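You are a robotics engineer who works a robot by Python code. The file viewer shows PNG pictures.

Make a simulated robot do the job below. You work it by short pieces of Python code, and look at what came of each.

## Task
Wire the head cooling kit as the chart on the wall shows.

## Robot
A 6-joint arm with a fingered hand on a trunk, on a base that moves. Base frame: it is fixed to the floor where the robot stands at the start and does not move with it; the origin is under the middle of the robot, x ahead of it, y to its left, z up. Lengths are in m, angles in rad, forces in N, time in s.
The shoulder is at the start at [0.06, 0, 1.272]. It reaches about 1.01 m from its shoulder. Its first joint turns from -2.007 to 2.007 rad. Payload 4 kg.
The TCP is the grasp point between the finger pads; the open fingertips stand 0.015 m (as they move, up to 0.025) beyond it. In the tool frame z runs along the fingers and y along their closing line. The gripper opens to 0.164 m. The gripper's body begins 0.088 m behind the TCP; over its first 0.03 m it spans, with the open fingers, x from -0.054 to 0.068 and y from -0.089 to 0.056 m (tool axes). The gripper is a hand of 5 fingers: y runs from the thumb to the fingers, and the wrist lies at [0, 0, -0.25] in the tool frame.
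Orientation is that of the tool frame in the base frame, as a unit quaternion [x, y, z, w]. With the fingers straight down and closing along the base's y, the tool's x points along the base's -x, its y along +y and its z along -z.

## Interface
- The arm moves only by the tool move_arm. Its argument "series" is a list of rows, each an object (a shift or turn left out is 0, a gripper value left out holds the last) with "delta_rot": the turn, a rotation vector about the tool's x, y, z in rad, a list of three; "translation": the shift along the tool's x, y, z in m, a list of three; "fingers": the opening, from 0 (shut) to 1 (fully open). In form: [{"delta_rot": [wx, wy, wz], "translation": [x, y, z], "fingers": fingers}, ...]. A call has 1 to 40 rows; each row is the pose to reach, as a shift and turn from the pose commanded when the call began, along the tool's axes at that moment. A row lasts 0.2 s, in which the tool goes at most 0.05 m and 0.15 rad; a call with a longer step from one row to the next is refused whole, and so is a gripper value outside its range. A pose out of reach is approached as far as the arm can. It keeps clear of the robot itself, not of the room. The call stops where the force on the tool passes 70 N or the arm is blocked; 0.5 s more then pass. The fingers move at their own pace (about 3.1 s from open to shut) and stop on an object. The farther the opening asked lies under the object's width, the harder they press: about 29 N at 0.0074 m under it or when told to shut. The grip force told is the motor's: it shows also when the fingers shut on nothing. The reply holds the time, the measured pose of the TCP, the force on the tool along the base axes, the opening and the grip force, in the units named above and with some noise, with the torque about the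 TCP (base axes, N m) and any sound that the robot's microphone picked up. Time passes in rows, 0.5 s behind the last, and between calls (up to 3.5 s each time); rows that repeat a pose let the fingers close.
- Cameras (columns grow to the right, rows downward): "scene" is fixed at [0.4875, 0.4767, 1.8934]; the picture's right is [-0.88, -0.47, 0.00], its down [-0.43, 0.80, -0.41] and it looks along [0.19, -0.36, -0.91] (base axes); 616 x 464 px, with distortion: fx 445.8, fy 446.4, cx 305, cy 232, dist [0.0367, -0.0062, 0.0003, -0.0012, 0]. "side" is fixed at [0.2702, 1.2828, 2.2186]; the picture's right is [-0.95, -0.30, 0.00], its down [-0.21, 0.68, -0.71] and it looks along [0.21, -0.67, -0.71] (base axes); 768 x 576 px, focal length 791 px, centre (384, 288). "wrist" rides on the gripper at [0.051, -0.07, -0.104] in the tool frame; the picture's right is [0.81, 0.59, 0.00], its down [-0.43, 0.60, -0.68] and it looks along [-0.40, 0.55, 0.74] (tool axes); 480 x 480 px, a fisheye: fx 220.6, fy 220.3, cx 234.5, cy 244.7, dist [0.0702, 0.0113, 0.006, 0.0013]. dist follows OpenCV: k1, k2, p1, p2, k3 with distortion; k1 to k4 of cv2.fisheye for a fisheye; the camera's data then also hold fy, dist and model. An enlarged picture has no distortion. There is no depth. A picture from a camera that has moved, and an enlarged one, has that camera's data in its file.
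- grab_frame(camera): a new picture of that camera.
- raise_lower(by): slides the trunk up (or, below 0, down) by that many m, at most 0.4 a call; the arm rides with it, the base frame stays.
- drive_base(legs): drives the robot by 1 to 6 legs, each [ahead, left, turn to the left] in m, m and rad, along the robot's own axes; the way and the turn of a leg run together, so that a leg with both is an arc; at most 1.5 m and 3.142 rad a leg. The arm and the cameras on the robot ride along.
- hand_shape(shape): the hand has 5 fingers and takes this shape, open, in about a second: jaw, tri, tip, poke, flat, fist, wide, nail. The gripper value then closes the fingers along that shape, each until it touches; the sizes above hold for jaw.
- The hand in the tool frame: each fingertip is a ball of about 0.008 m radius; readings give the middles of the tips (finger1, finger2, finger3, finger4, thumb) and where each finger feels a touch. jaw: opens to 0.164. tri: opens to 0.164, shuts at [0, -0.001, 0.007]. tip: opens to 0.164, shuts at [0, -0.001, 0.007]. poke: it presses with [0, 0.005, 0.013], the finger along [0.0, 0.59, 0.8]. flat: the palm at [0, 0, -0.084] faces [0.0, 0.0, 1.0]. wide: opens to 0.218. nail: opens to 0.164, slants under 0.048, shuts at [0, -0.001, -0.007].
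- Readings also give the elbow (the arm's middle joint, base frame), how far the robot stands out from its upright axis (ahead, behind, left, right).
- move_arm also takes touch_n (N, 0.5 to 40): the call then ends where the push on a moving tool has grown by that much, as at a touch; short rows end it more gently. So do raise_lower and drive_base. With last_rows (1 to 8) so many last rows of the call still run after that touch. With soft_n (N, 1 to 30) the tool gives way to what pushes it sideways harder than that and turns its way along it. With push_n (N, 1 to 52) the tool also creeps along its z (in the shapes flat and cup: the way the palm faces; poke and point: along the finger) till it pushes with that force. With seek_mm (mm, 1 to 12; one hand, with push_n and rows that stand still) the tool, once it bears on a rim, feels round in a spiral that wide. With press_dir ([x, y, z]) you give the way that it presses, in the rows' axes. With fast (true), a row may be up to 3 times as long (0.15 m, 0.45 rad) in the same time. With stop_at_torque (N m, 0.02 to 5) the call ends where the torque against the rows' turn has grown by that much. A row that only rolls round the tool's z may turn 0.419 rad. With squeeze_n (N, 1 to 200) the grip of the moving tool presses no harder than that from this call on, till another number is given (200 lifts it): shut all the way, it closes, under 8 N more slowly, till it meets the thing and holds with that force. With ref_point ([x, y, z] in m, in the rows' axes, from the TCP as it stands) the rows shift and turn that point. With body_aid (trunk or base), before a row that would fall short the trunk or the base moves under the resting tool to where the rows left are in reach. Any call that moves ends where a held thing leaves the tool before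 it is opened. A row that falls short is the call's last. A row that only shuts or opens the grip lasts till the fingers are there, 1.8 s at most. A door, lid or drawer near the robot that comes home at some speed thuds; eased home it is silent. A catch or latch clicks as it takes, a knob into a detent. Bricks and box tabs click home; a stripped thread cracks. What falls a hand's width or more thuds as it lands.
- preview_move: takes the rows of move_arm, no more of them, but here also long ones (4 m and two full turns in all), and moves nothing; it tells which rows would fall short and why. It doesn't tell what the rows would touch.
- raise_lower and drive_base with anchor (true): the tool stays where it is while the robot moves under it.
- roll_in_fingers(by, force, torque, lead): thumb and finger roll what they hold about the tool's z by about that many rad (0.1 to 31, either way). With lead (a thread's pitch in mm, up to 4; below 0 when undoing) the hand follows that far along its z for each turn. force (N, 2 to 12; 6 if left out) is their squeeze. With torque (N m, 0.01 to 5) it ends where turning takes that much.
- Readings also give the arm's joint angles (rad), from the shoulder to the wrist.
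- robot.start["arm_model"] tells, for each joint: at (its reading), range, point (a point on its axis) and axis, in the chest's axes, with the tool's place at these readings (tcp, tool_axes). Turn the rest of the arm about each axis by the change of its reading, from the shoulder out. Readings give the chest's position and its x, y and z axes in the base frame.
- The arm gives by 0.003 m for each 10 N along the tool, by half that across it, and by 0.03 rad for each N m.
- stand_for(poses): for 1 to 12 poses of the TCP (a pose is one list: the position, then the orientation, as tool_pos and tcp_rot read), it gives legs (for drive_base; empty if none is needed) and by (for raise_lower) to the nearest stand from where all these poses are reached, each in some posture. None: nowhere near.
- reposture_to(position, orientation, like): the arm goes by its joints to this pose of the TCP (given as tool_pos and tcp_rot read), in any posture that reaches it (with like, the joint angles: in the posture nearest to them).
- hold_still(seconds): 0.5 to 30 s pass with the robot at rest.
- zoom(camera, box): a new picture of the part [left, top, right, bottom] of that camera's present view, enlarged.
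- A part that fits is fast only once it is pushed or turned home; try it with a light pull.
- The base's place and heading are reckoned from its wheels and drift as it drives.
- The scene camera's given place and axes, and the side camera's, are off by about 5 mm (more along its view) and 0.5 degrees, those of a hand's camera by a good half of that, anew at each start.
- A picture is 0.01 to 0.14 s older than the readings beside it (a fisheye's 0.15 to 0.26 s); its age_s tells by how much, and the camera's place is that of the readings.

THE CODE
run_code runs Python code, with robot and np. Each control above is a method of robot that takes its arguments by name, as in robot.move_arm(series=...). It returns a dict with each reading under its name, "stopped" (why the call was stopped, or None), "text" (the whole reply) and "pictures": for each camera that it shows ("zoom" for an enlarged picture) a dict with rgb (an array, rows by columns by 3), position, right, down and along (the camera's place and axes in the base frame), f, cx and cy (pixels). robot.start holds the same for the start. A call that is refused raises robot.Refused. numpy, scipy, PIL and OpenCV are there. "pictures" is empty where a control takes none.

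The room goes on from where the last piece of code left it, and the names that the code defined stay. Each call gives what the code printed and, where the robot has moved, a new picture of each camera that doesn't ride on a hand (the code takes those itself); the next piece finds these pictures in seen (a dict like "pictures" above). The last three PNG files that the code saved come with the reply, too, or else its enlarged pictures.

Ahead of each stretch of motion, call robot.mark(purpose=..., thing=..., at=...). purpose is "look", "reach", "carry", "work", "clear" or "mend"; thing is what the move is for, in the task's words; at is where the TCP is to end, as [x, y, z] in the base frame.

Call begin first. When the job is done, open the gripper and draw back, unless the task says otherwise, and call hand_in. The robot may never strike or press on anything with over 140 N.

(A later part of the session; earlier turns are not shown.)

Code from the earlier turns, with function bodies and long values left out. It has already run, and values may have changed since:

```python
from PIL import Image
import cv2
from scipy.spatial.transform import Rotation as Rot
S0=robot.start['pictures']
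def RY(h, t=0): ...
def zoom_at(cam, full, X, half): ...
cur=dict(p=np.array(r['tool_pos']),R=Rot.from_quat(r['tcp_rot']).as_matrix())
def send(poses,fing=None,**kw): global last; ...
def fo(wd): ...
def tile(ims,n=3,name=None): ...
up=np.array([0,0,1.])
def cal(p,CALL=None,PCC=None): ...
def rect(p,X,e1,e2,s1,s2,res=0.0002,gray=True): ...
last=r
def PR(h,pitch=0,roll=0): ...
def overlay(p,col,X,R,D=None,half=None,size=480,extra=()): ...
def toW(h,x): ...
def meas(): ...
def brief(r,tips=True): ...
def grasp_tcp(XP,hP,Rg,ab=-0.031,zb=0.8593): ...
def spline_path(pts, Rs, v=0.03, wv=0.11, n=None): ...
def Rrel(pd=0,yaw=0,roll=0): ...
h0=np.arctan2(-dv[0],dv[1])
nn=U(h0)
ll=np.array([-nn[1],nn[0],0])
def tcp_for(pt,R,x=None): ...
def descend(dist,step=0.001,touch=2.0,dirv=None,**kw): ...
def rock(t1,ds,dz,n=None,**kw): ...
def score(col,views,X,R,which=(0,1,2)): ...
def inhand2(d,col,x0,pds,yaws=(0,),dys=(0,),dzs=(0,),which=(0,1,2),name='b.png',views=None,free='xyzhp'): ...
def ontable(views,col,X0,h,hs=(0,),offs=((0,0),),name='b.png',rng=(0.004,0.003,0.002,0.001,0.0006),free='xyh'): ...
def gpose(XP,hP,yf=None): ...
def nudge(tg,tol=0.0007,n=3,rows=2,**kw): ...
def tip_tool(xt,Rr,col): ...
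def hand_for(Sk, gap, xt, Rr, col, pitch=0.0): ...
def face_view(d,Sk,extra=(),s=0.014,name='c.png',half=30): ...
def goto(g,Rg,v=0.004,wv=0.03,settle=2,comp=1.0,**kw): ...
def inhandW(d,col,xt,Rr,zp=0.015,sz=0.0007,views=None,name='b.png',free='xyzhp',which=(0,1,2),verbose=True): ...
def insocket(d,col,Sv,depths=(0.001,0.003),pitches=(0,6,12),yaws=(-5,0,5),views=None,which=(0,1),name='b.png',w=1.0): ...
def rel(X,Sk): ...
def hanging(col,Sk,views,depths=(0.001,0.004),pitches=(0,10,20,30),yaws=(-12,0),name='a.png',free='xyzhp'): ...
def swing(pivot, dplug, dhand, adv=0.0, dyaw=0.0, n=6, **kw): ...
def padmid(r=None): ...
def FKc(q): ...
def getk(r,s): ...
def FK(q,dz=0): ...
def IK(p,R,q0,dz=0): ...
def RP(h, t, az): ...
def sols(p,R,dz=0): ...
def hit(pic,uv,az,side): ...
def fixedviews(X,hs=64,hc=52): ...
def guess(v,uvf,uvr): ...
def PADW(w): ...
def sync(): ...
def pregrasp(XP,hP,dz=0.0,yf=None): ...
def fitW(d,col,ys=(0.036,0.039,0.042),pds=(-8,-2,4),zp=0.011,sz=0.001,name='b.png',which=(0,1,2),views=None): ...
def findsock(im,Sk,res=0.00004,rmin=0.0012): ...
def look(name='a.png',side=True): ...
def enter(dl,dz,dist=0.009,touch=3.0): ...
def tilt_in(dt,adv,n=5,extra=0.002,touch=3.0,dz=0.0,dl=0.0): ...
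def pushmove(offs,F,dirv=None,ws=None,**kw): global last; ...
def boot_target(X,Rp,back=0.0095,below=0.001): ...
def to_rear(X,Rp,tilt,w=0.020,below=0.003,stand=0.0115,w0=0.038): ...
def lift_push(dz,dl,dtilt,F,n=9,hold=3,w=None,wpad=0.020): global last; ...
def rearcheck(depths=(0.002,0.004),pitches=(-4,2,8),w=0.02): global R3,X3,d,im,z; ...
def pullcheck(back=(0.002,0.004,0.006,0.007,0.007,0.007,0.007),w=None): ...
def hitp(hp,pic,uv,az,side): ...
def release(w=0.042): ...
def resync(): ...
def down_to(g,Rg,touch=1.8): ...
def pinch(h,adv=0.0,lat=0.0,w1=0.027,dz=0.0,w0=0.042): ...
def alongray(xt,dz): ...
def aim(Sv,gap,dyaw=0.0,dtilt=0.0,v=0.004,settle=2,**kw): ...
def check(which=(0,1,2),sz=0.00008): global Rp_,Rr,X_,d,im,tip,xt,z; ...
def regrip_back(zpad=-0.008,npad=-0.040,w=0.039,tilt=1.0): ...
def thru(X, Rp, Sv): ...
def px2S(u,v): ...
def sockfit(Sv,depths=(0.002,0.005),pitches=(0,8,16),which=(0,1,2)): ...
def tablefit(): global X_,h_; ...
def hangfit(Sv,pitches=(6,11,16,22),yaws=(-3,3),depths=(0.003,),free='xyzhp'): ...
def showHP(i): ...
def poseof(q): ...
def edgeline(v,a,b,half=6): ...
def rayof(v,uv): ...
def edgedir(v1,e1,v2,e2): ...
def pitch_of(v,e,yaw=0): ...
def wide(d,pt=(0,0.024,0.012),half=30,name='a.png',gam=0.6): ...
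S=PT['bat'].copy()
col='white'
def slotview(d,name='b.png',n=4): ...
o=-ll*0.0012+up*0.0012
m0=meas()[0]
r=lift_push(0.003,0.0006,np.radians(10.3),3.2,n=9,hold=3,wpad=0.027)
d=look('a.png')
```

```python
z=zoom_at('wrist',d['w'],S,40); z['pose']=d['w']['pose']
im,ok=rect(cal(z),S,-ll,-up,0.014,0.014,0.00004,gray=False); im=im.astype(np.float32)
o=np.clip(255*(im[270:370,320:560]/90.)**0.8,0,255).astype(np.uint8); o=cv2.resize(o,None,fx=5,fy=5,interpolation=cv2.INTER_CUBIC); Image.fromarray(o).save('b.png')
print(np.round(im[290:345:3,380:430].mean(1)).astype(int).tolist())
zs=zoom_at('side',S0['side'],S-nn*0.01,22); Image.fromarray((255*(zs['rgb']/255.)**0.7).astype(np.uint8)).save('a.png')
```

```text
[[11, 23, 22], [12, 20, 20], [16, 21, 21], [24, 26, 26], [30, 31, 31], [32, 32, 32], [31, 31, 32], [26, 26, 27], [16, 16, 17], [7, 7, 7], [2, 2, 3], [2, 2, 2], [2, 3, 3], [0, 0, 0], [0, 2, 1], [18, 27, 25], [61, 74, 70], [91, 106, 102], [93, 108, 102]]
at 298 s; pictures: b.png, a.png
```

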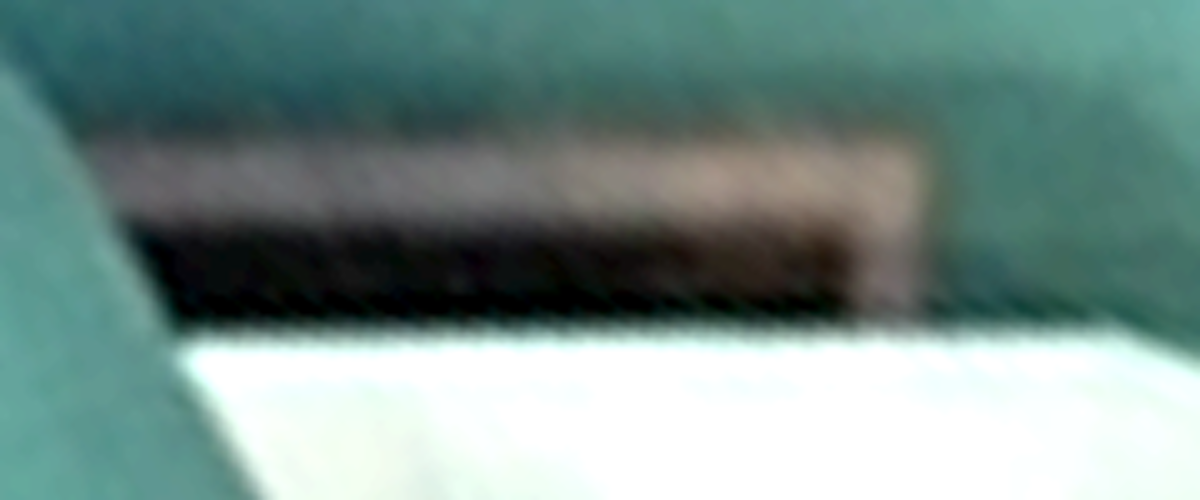

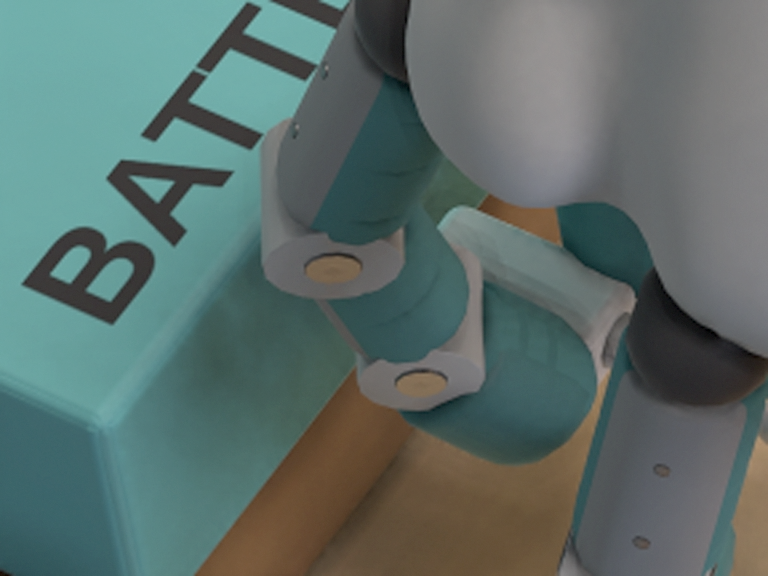

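```python
robot.mark(purpose='work',thing='white plug into BATTERY OUT slot (firm grip)',at=[float(v) for v in meas()[0]+nn*0.003])
p0=cur['p'].copy(); R0=cur['R'].copy(); m0=meas()[0]
ps=[(p0+nn*a,R0) for a in (0.0010,0.0020,0.0028,0.0034,0.0040,0.0040,0.0040,0.0040)]
r=send(ps,fing=[fo(0.027)]*3+[0]*5,squeeze_n=22); brief(r); print(rel(meas()[0],m0),'pads',rel(padmid(),S))
d=look('a.png'); z,im=face_view(d,S); zz=wide(d,name='b.png')
```

```text
t 301.9 stop None p [0.7687, 0.4068, 0.9037] h -11.32 tilt 15.52 roll 0.06 F [0.1, 0.1, 0.7] T [-0.02, -0.03, -0.01] w 0.0 ff 6.2
  tips [[0.0095, 0.0005, 0.01], [0.0114, 0.0164, 0.0071], [-0.0047, 0.0114, 0.009], [-0.0107, -0.0007, 0.0109], [-0.0004, -0.0071, 0.0078]]
   mean force: [-2.83, 0.81, -0.14]
[0.0044 0.0002 0.002 ] pads [-0.0304  0.0038  0.0042]
at 302 s; pictures: scene, side, a.png, c.png, b.png
```

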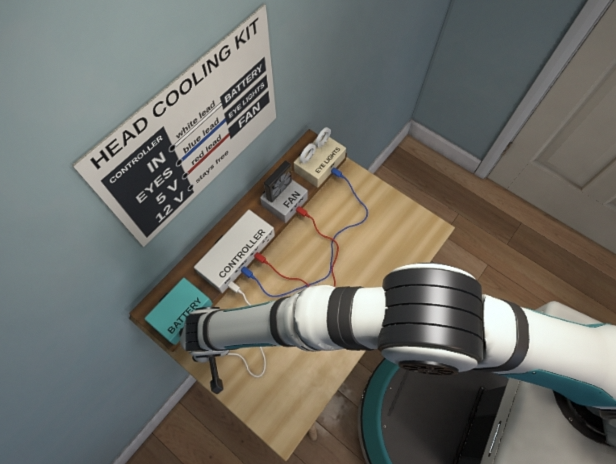

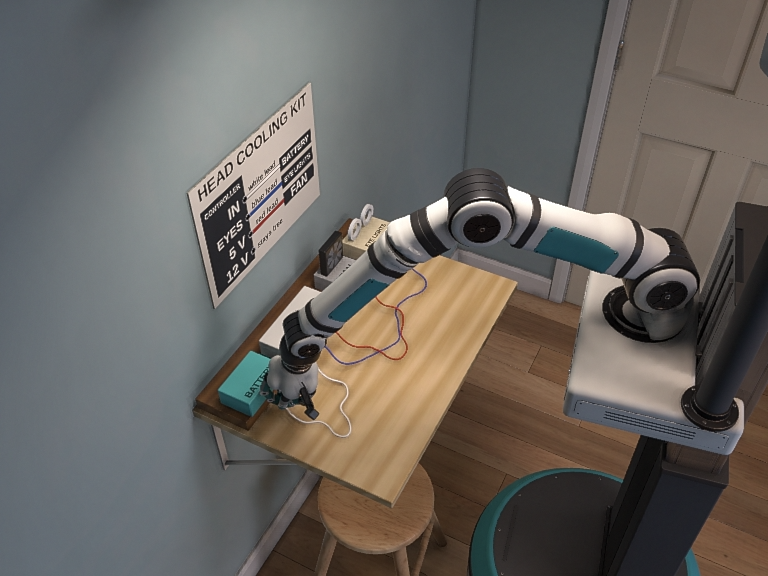

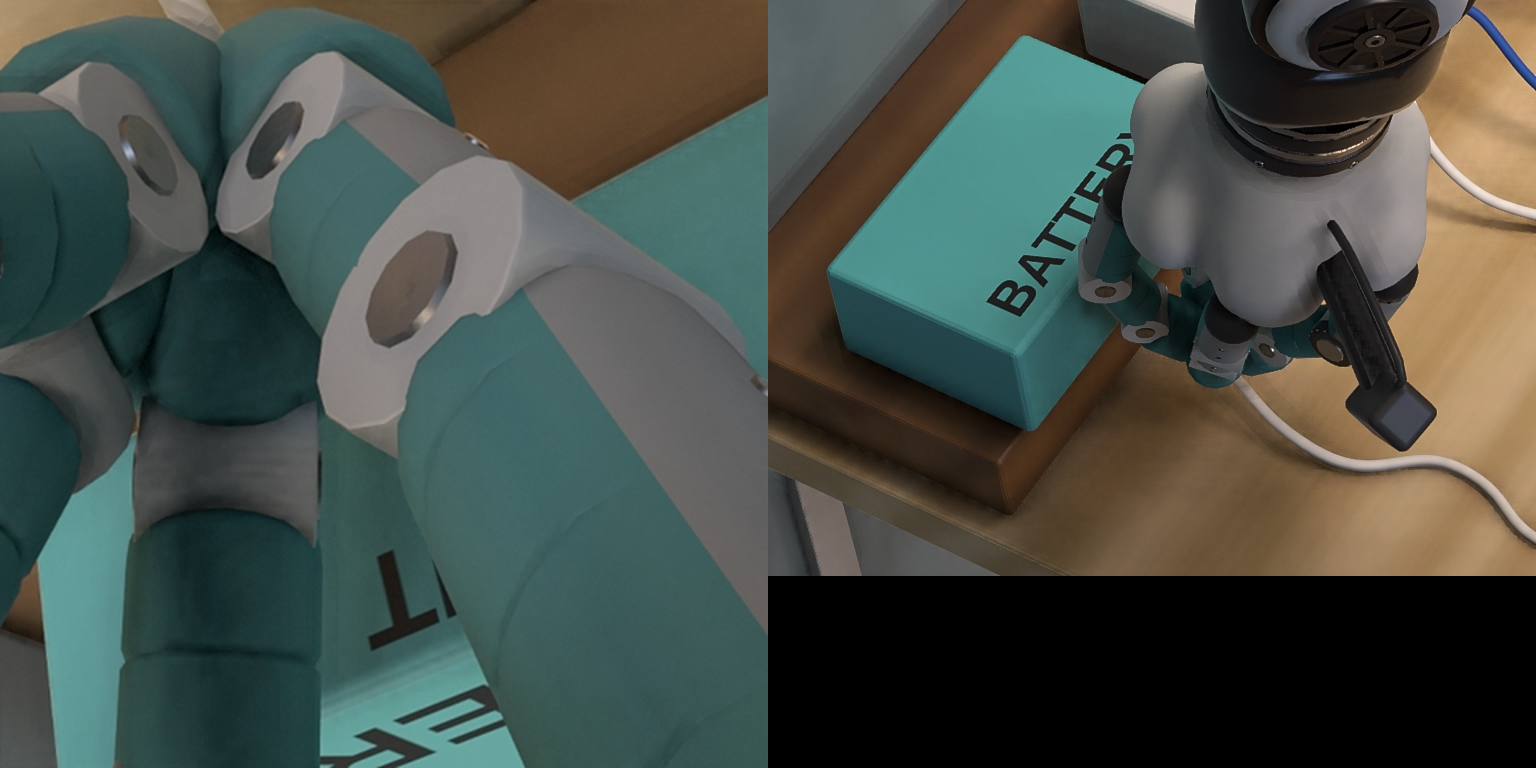

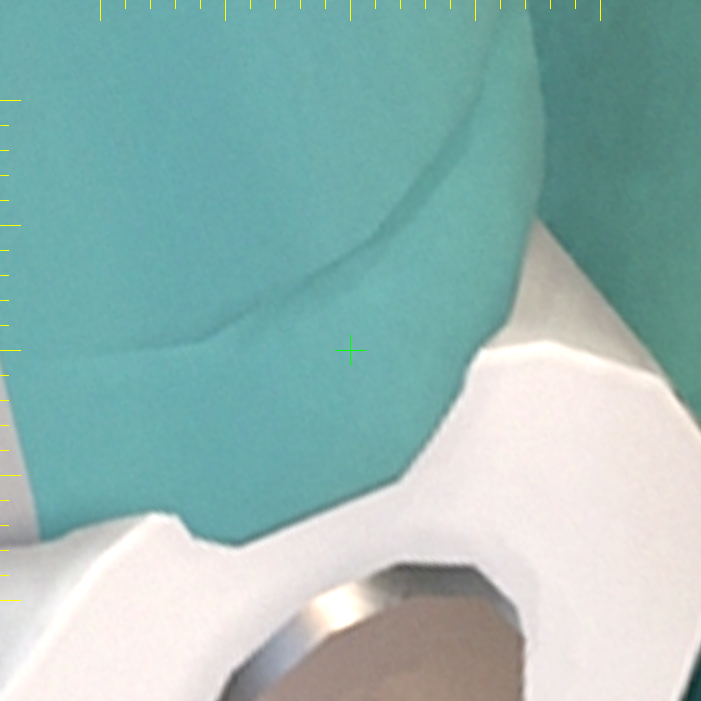

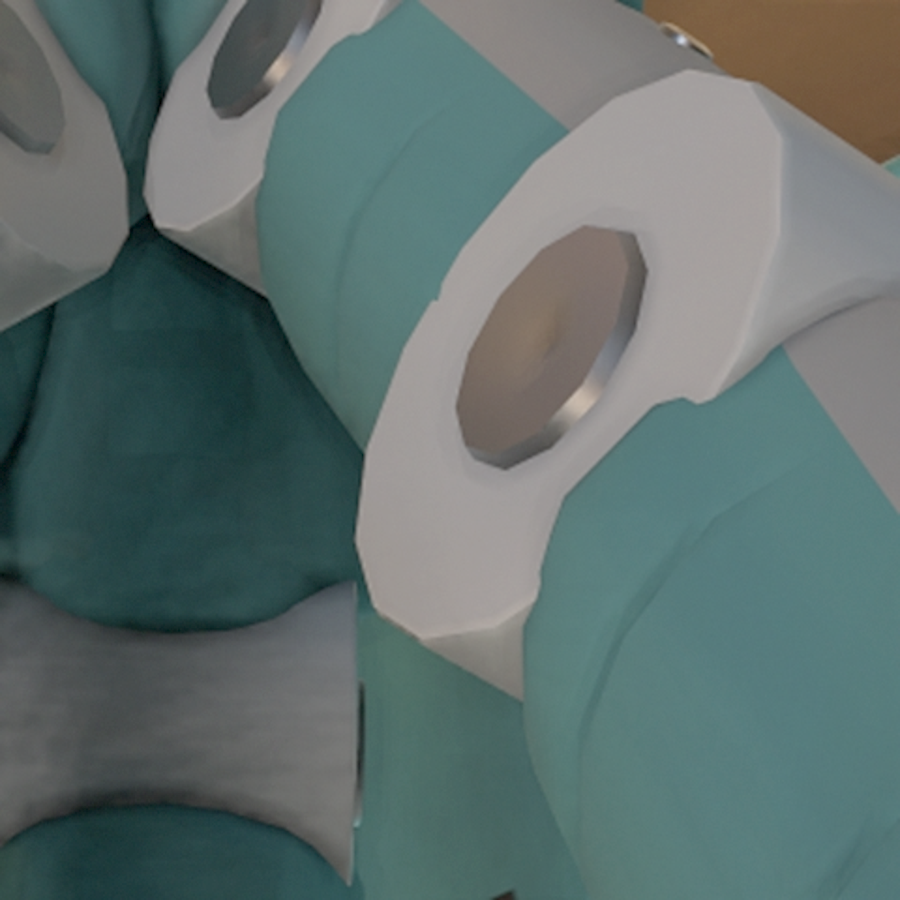

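```python
zs=zoom_at('side',S0['side'],S-nn*0.03-up*0.015,30); zc=zoom_at('scene',S0['scene'],S-nn*0.04-up*0.015,36)
tile([(255*(zs['rgb']/255.)**0.65).astype(np.uint8),(255*(zc['rgb']/255.)**0.7).astype(np.uint8)],2,'a.png')
w=d['w']['rgb']; Image.fromarray((255*(cv2.resize(w,None,fx=2,fy=2,interpolation=cv2.INTER_CUBIC)/255.)**0.7).astype(np.uint8)).save('b.png')
print(last['text'])
```

```text
time_s: 301.9
tool_pos: [0.7687, 0.4068, 0.9037]
tcp_rot: [0.766, 0.628, 0.086, 0.104]
force: [0.1, 0.1, 0.7]
mean force: [-2.83, 0.81, -0.14]
torque: [-0.02, -0.03, -0.01]
width: 0.0
finger_force: 6.2
shape: jaw
fingertips: [[0.0095, 0.0005, 0.01], [0.0114, 0.0164, 0.0071], [-0.0047, 0.0114, 0.009], [-0.0107, -0.0007, 0.0109], [-0.0004, -0.0071, 0.0078]]
joint angles: [-0.349, 1.016, 0.0, 1.41, -0.29, 0.497, 0.785]
elbow: [0.4214, 0.3182, 1.424]
joints allow a turn about the tool's z of: [2.094, -3.665]
trunk travel left (down, up): [-0.8, 0.19]
robot x, y, heading: [0.0615, 0.2078, -0.003]
stands out: [0.757, 0.331, 0.308, 0.308]
chest position: [0.0639, 0.2109, 1.272]
chest axes: [[1.0, -0.0026, -0.0021], [0.0026, 1.0, -0.0017], [0.0021, 0.0017, 1.0]]
at 302 s; pictures: a.png, b.png
```

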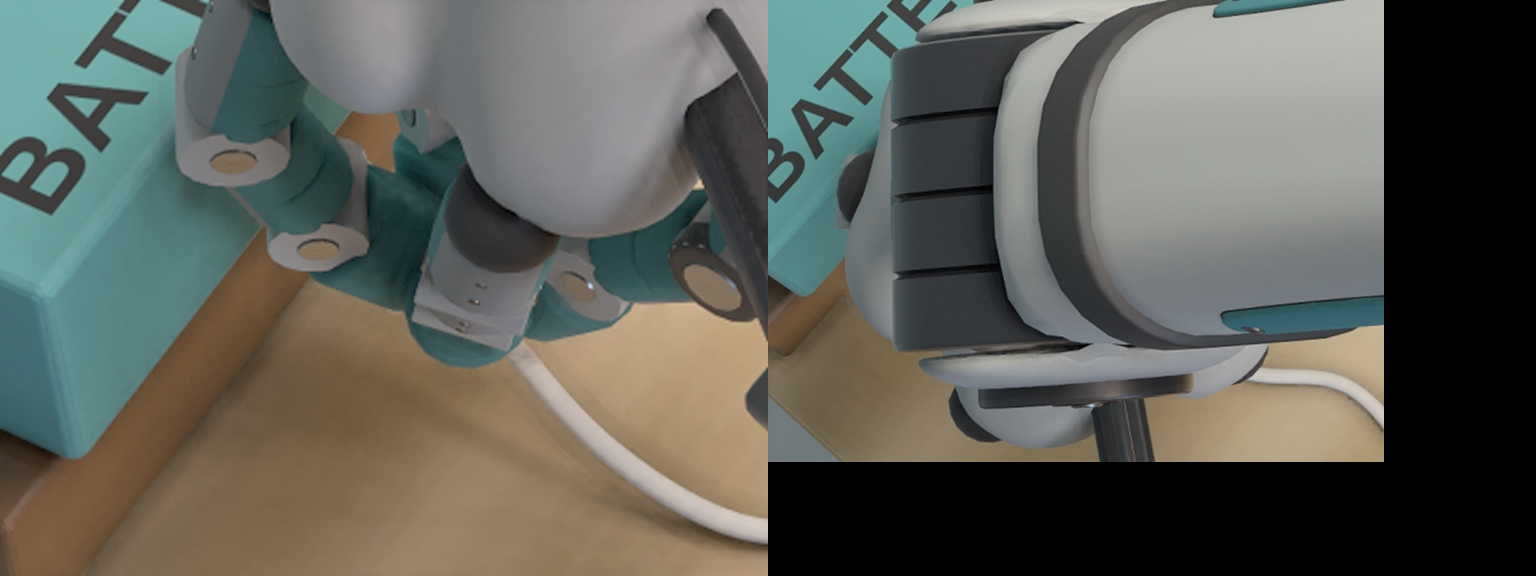

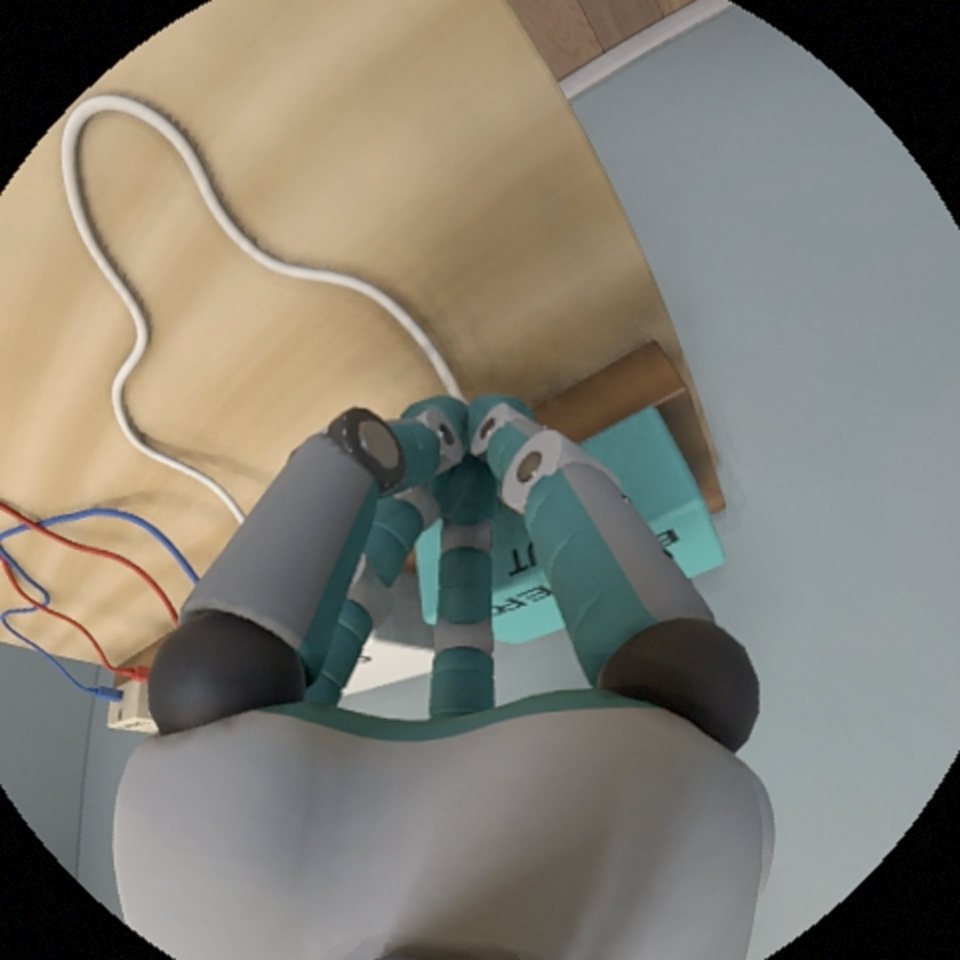

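```python
zw=zoom_at('wrist',d['w'],toW(d,[0,-0.002,0.028]),24); zw['pose']=d['w']['pose']
Image.fromarray((255*(cv2.resize(zw['rgb'],(900,900),interpolation=cv2.INTER_CUBIC)/255.)**0.7).astype(np.uint8)).save('b.png')
def tri2(v1,uv1,v2,uv2):
    o1,o2=np.array(cal(v1)['position']),np.array(cal(v2)['position']); a,b=rayof(v1,uv1),rayof(v2,uv2)
    t=np.linalg.lstsq(np.column_stack([a,-b]),o2-o1,rcond=None)[0]; P,Q=o1+a*t[0],o2+b*t[1]; return (P+Q)/2,np.linalg.norm(P-Q)
k=d['zt']['rgb'].shape[0]/768
P,miss=tri2(zs,(524,360),d['zt'],(196,18)*np.array([k,k])); print(rel(P,S),miss)
# where the side ray crosses the socket's vertical plane
o=np.array(cal(zs)['position']); a=rayof(zs,(524,360)); Q=o+a*(((S-o)@ll)/(a@ll)); print(rel(Q,S))
```

```text
[-0.0492  0.0061 -0.0192] 0.0018413708030849429
[-0.0438  0.     -0.0315]
at 302 s; pictures: b.png
```

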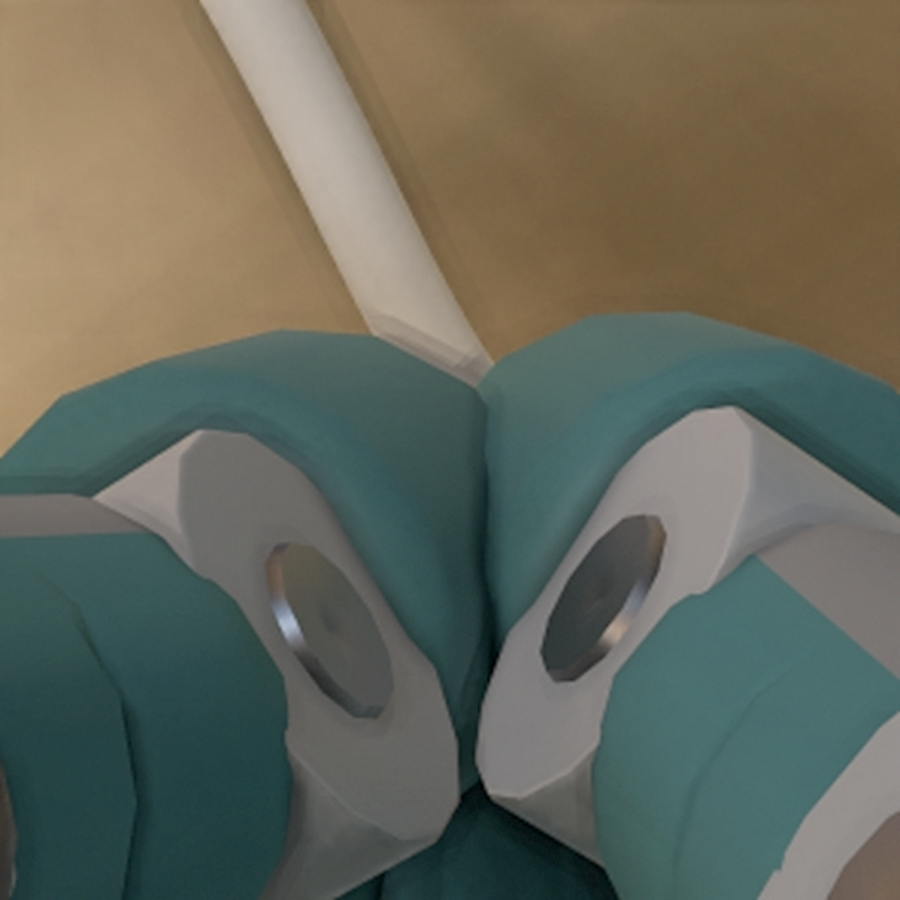

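```python
print(rel(meas()[0],S))
robot.mark(purpose='mend',thing='white plug at BATTERY OUT (slipped from the fingers)',at=[float(v) for v in meas()[0]-nn*0.010+up*0.002])
p0=cur['p'].copy(); R0=cur['R'].copy(); ps=[]
for b,zu,t in ((0.001,0.001,0),(0.004,0.002,1),(0.0075,0.002,3.5),(0.010,0.002,6.5),(0.010,0.002,7.5),(0.010,0.002,7.5)):
    ps.append((p0-nn*b+up*zu,Rot.from_rotvec(ll*np.radians(t)).as_matrix()@R0))
r=send(ps,fing=[fo(w) for w in (0.010,0.020,0.030,0.039,0.039,0.039)]); brief(r)
d=look('a.png'); z,im=face_view(d,S)
```

```text
[-0.046   0.0008  0.0082]
t 304.6 stop None p [0.7588, 0.4073, 0.9033] h -11.23 tilt 7.99 roll -0.03 F [-0.2, -0.1, 0.0] T [0.02, -0.03, 0.01] w 0.038 ff 0.1
  tips [[0.0256, -0.009, 0.0072], [0.0158, 0.0219, 0.0072], [-0.016, 0.0214, 0.0072], [-0.0261, -0.0082, 0.0062], [0.0007, -0.0271, 0.0071]]
at 305 s; pictures: scene, side, a.png, c.png
```

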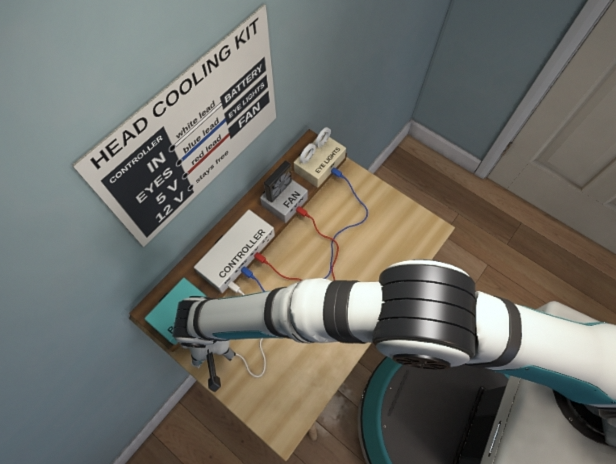

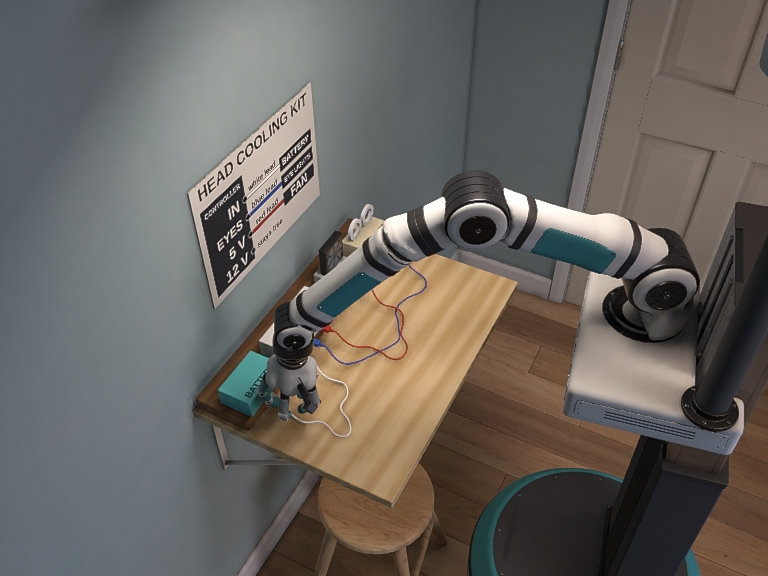

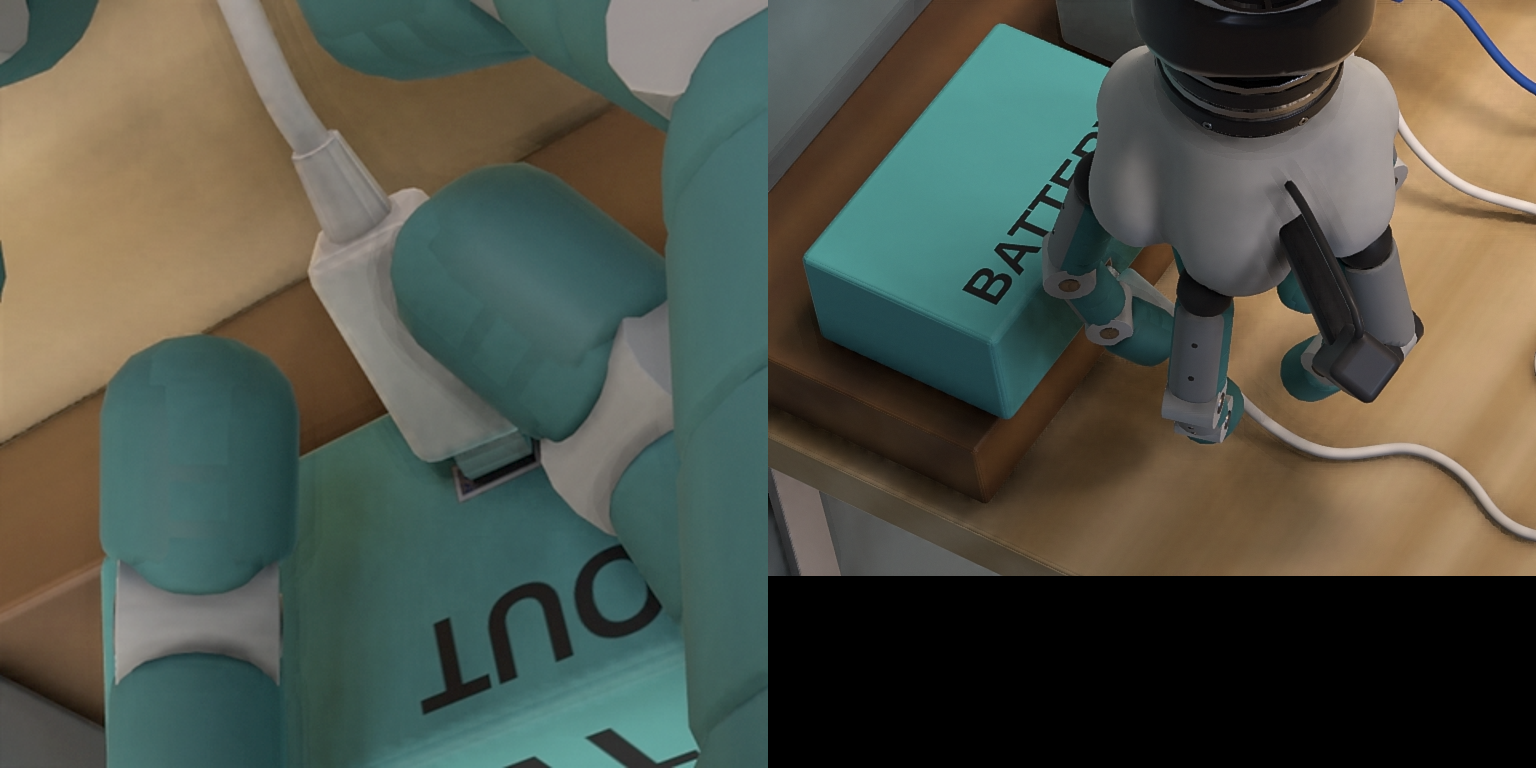

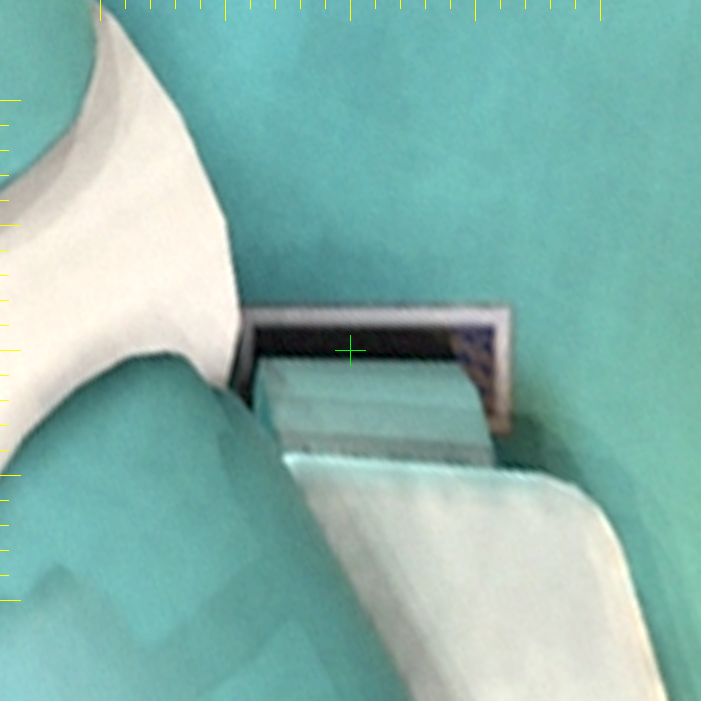

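```python
cam=cal(d['zt'])['position']; Sv0=px2S(374,371); v=Sv0-cam; Sv=Sv0-v*(0.0032/(v@nn)); print('slot',rel(Sv,S))
X,Rp=hanging(col,Sv,[d['zt']],depths=(0.0012,),pitches=(14,18,22,26),yaws=(-7,-3,1),name=None)
tile([overlay(v_,col,X,Rp,size=700) for v_ in (d['zt'],d['zs'])],3,'b.png')
X3=thru(X,Rp,Sv-up*0.0006+ll*0.0003); R3=Rp
print('rear rel S',rel(X3-R3[:,0]*0.0272,S),'pads now',rel(d['rd']['p']+d['rd']['R']@PADW(0.039),S),'cam-readings',rel(d['rd']['p'],d['rd0']['p']))
```

```text
slot [-0.0032  0.0003  0.0015]
score [np.float64(38.3), np.float64(38.3), np.float64(38.0)] yaw,pitch,roll [-4.9 24.3 -0.7] face [-0.0085  0.003   0.0016] tip [-0.0025  0.0024  0.0043] rear [-0.0332  0.0051 -0.0096]
slid 0.0067 tip [0.0025 0.0002 0.001 ] rear [-0.0282  0.0028 -0.0129] pads [-0.0314 -0.0016  0.0036]
rear rel S [-0.0314  0.0034 -0.0119] pads now [-0.0342 -0.001   0.0045] cam-readings [-0.0014 -0.0001  0.0006]
at 305 s; pictures: b.png
```

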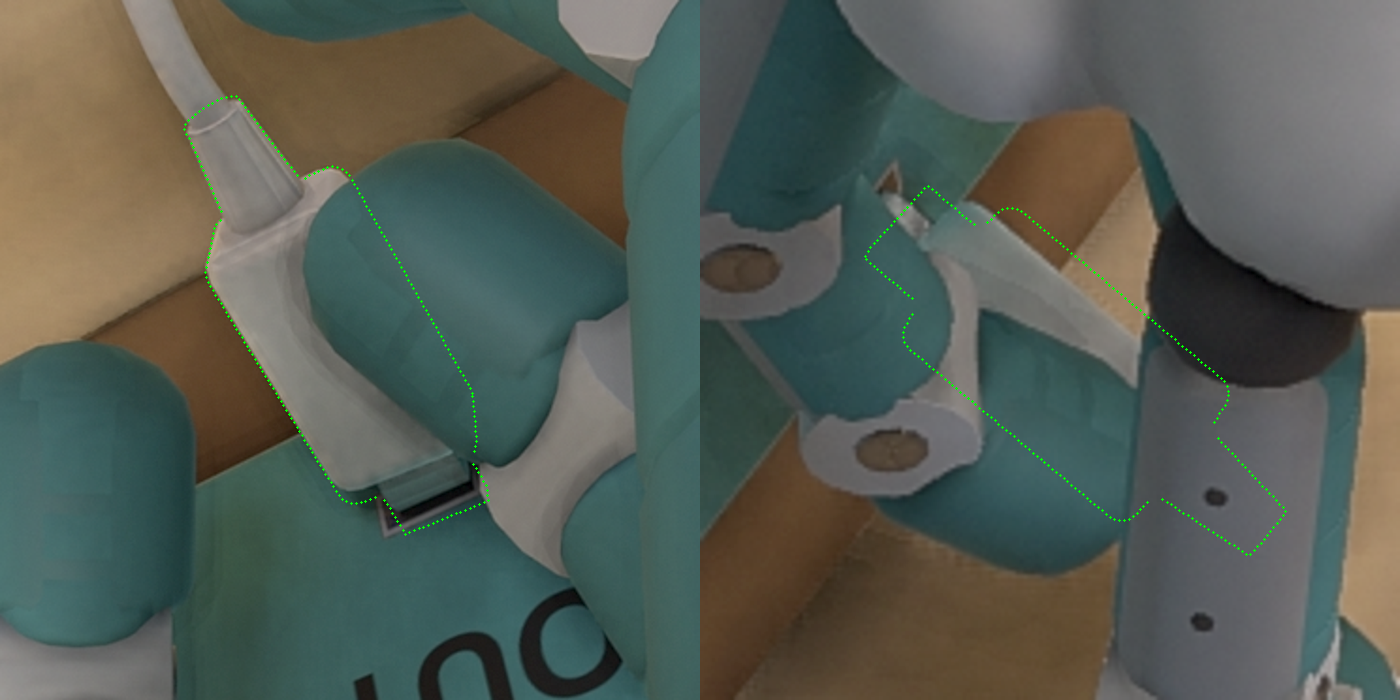

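```python
T=Sv+nn*0.0011-up*0.0002+ll*0.0003
best=[]
for pt in np.arange(10,30,0.5):
    for yw in np.arange(-10,4,0.5):
        Rp=PR(h0+np.radians(yw),np.radians(pt)); X=T-Rp[:,0]*0.0066
        best.append((score(col,[d['zt']],X,Rp,(0,2)),pt,yw))
best.sort(reverse=True); print(best[:4])
k=d['zt']['rgb'].shape[0]/768; a=rayof(d['zt'],(314*k,143*k)); a/=np.linalg.norm(a); b=(T-cam)@a; q=b*b-((T-cam)@(T-cam)-0.0441**2)
E=cam+a*(b-np.sqrt(q)); ax=(T-E)/0.0441; print('from tail end: pitch',np.degrees(np.arcsin(ax[2])),'yaw',np.degrees(np.arctan2(ax@ll,ax@nn)))
_,pt,yw=best[0]; R3=PR(h0+np.radians(yw),np.radians(pt)); X3=T-R3[:,0]*0.0066
tile([overlay(v_,col,X3,R3,size=700) for v_ in (d['zt'],d['zs'])],3,'b.png')
print('rear rel S',rel(X3-R3[:,0]*0.0272,S))
```

```text
[(np.float64(27.137094022791533), np.float64(23.5), np.float64(-5.5)), (np.float64(27.132793588816803), np.float64(23.0), np.float64(-6.0)), (np.float64(27.038032909226892), np.float64(23.5), np.float64(-6.0)), (np.float64(26.977871103706327), np.float64(22.0), np.float64(-6.0))]
from tail end: pitch 22.57757170151202 yaw -5.894751242458731
rear rel S [-0.033   0.0036 -0.0121]
at 305 s; pictures: b.png
```

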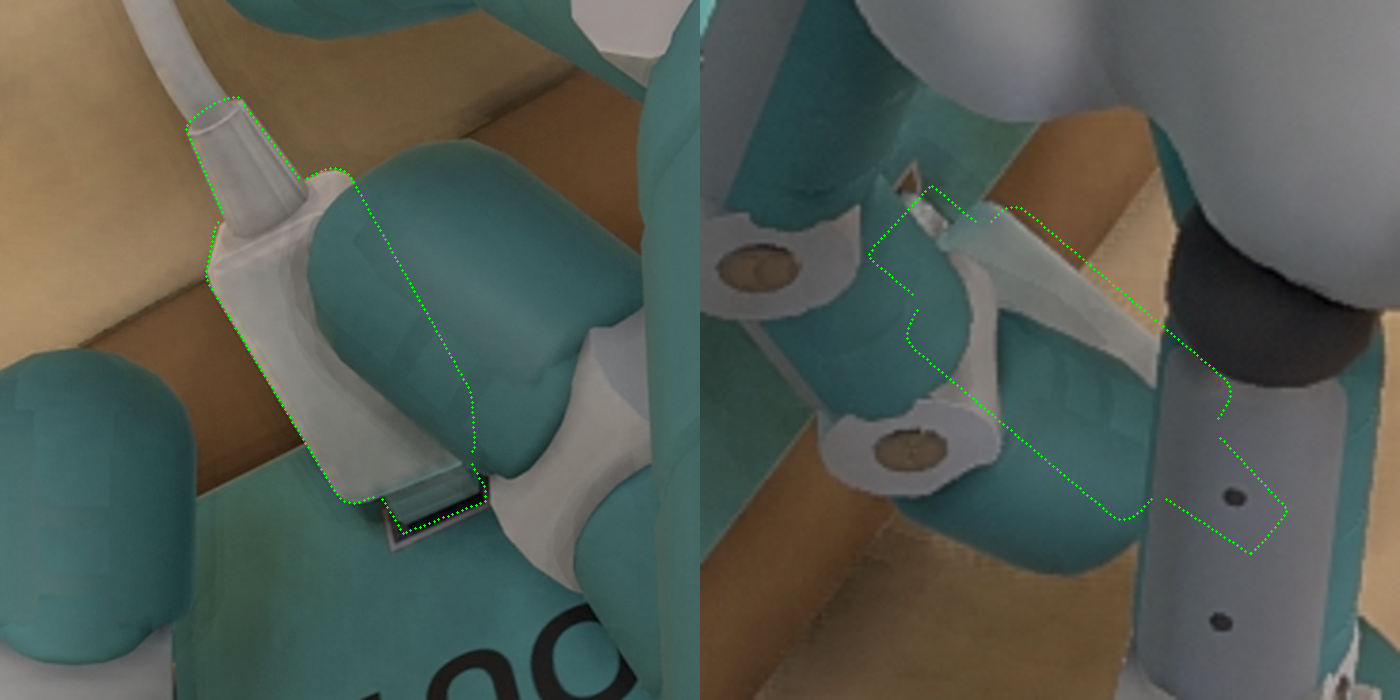

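```python
R3=PR(h0+np.radians(-5.7),np.radians(23)); X3=T-R3[:,0]*0.0066; rear=X3-R3[:,0]*0.0272
p,R=d['rd']['p'],d['rd']['R']; w=0.0175
Rg=RY(h0-np.radians(1.5),np.radians(2.0))
tgt=rear-nn*0.0115-up*0.0032+ll*0.0008; dp=tgt-Rg@PADW(w)-p; print('shift',rel(dp,0*dp),'pads to',rel(tgt,S))
robot.mark(purpose='mend',thing='white plug at BATTERY OUT (pads behind its rear face)',at=[float(v) for v in meas()[0]+dp+nn*0.005])
c0=cur['p'].copy(); R0=cur['R'].copy(); m0=meas()[0]; rv=Rot.from_matrix(Rg@R.T).as_rotvec()
dn,dl_,dz_=rel(dp,0*dp)
prof=[(0.4,0.5,0.12,0.039),(0.9,0.9,0.4,0.039),(1,1,0.72,0.035),(1,1,0.93,0.030),(1,1,1,0.0235),(1,1,1,w),(1,1,1,w)]
ps=[(c0+nn*(dn*a_-0.004*np.sin(np.pi*min(1,c_*1.0))*(1 if c_<1 else 0))+ll*dl_*b_+up*dz_*c_,Rot.from_rotvec(rv*b_).as_matrix()@R0) for a_,b_,c_,_ in prof]; ws=[q[3] for q in prof]
r=send(ps,fing=[fo(x) for x in ws]); brief(r); print('pads',rel(padmid(),S))
d=look('a.png'); z,im=face_view(d,S)
```

```text
shift [-0.0011  0.0055 -0.017 ] pads to [-0.0446  0.0045 -0.0151]
t 306.9 stop None p [0.7581, 0.4137, 0.8873] h -11.77 tilt 2.13 roll -0.11 F [-0.8, -0.5, -0.2] T [0.02, -0.02, 0.01] w 0.0179 ff 0.0
  tips [[0.0157, -0.0046, 0.0073], [0.0095, 0.0137, 0.007], [-0.0101, 0.0148, 0.0071], [-0.0142, -0.0046, 0.0073], [0.0001, -0.0168, 0.0057]]
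   mean force: [0.4, 0.1, 0.16]
pads [-0.0432  0.005  -0.0147]
at 307 s; pictures: scene, side, a.png, c.png
```

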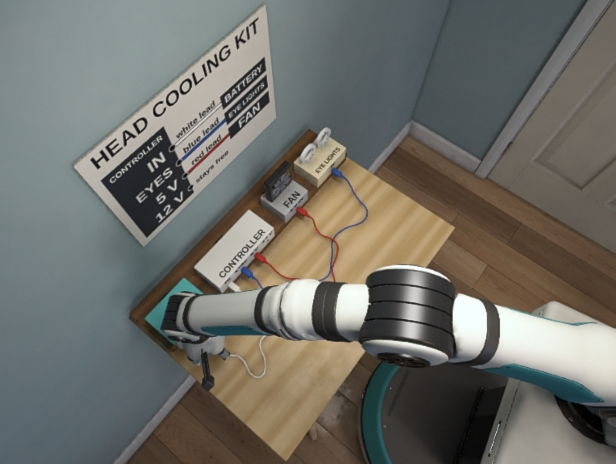

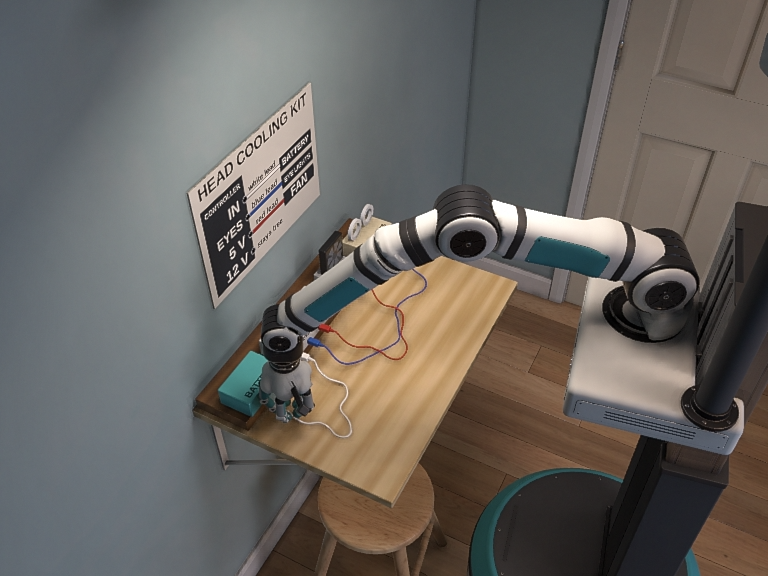

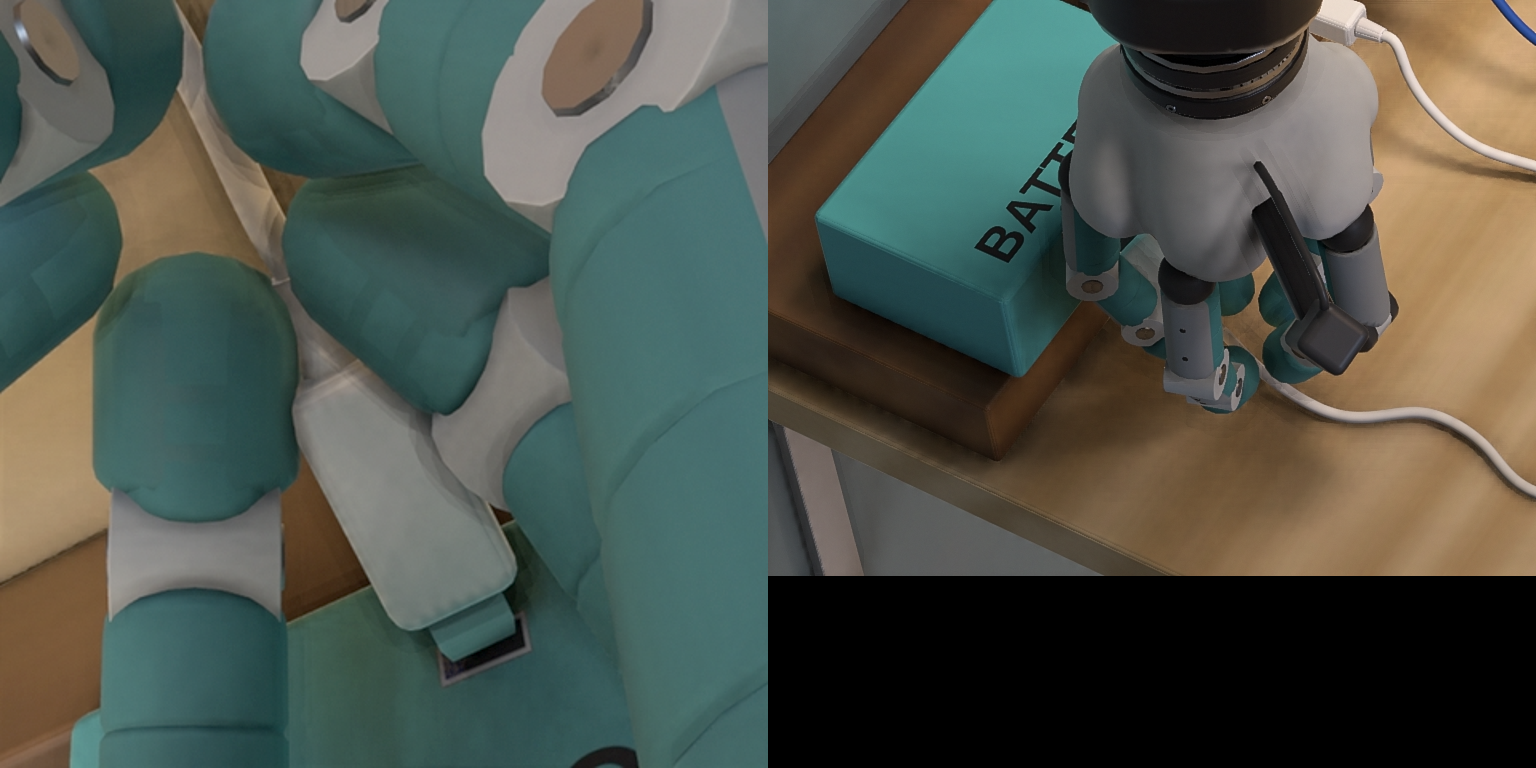

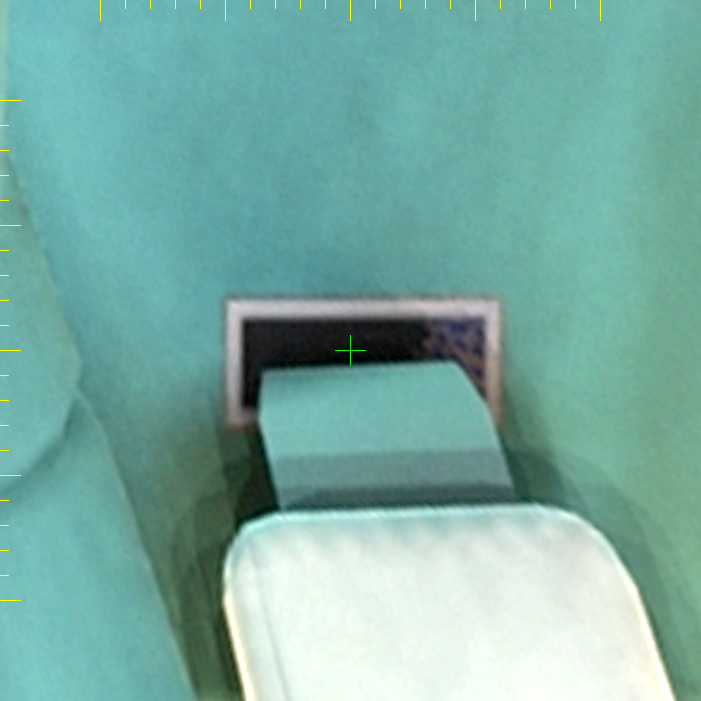

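```python
cam=cal(d['zt'])['position']; Sv0=px2S(363,363); v=Sv0-cam; Sv=Sv0-v*(0.0032/(v@nn)); print('slot',rel(Sv,S))
zw=zoom_at('wrist',d['w'],S-nn*0.02-up*0.008,40); zw['pose']=d['w']['pose']
res=[]
for dep in (-0.001,0,0.001):
    best=[]
    for dz_ in (-0.002,-0.0015,-0.001,-0.0005,0):
        T=Sv+nn*dep+up*dz_
        for pt in np.arange(20,38,1.0):
            for yw in np.arange(-8,6,1.0):
                Rp=PR(h0+np.radians(yw),np.radians(pt)); X=T-Rp[:,0]*0.0066
                best.append((round(float(score(col,[zw],X,Rp,(0,1,2))),1),pt,yw,dz_,dep))
    best.sort(reverse=True); print(best[:3]); res.append(best[0])
res.sort(reverse=True); _,pt,yw,dz_,dep=res[0]; T=Sv+nn*dep+up*dz_; R3=PR(h0+np.radians(yw),np.radians(pt)); X3=T-R3[:,0]*0.0066
tile([overlay(v_,col,X3,R3,size=700) for v_ in (zw,d['zs'])],3,'b.png')
print('rear rel S',rel(X3-R3[:,0]*0.0272,S),'pads',rel(d['rd']['p']+d['rd']['R']@PADW(0.0175),S))
Image.fromarray((255*(cv2.resize(zw['rgb'],(900,900),interpolation=cv2.INTER_CUBIC)/255.)**0.7).astype(np.uint8)).save('a.png')
```

```text
slot [-0.0032  0.001   0.0018]
[(27.3, np.float64(33.0), np.float64(-8.0), 0, -0.001), (26.9, np.float64(32.0), np.float64(-8.0), 0, -0.001), (26.7, np.float64(35.0), np.float64(-7.0), 0, -0.001)]
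[(32.2, np.float64(35.0), np.float64(-6.0), -0.0005, 0), (31.7, np.float64(33.0), np.float64(-7.0), -0.0005, 0), (31.7, np.float64(32.0), np.float64(-7.0), -0.0005, 0)]
[(32.2, np.float64(37.0), np.float64(-4.0), -0.001, 0.001), (31.8, np.float64(36.0), np.float64(-4.0), -0.001, 0.001), (31.8, np.float64(35.0), np.float64(-5.0), -0.001, 0.001)]
rear rel S [-0.0291  0.0029 -0.0195] pads [-0.0431  0.0058 -0.014 ]
at 307 s; pictures: b.png, a.png
```

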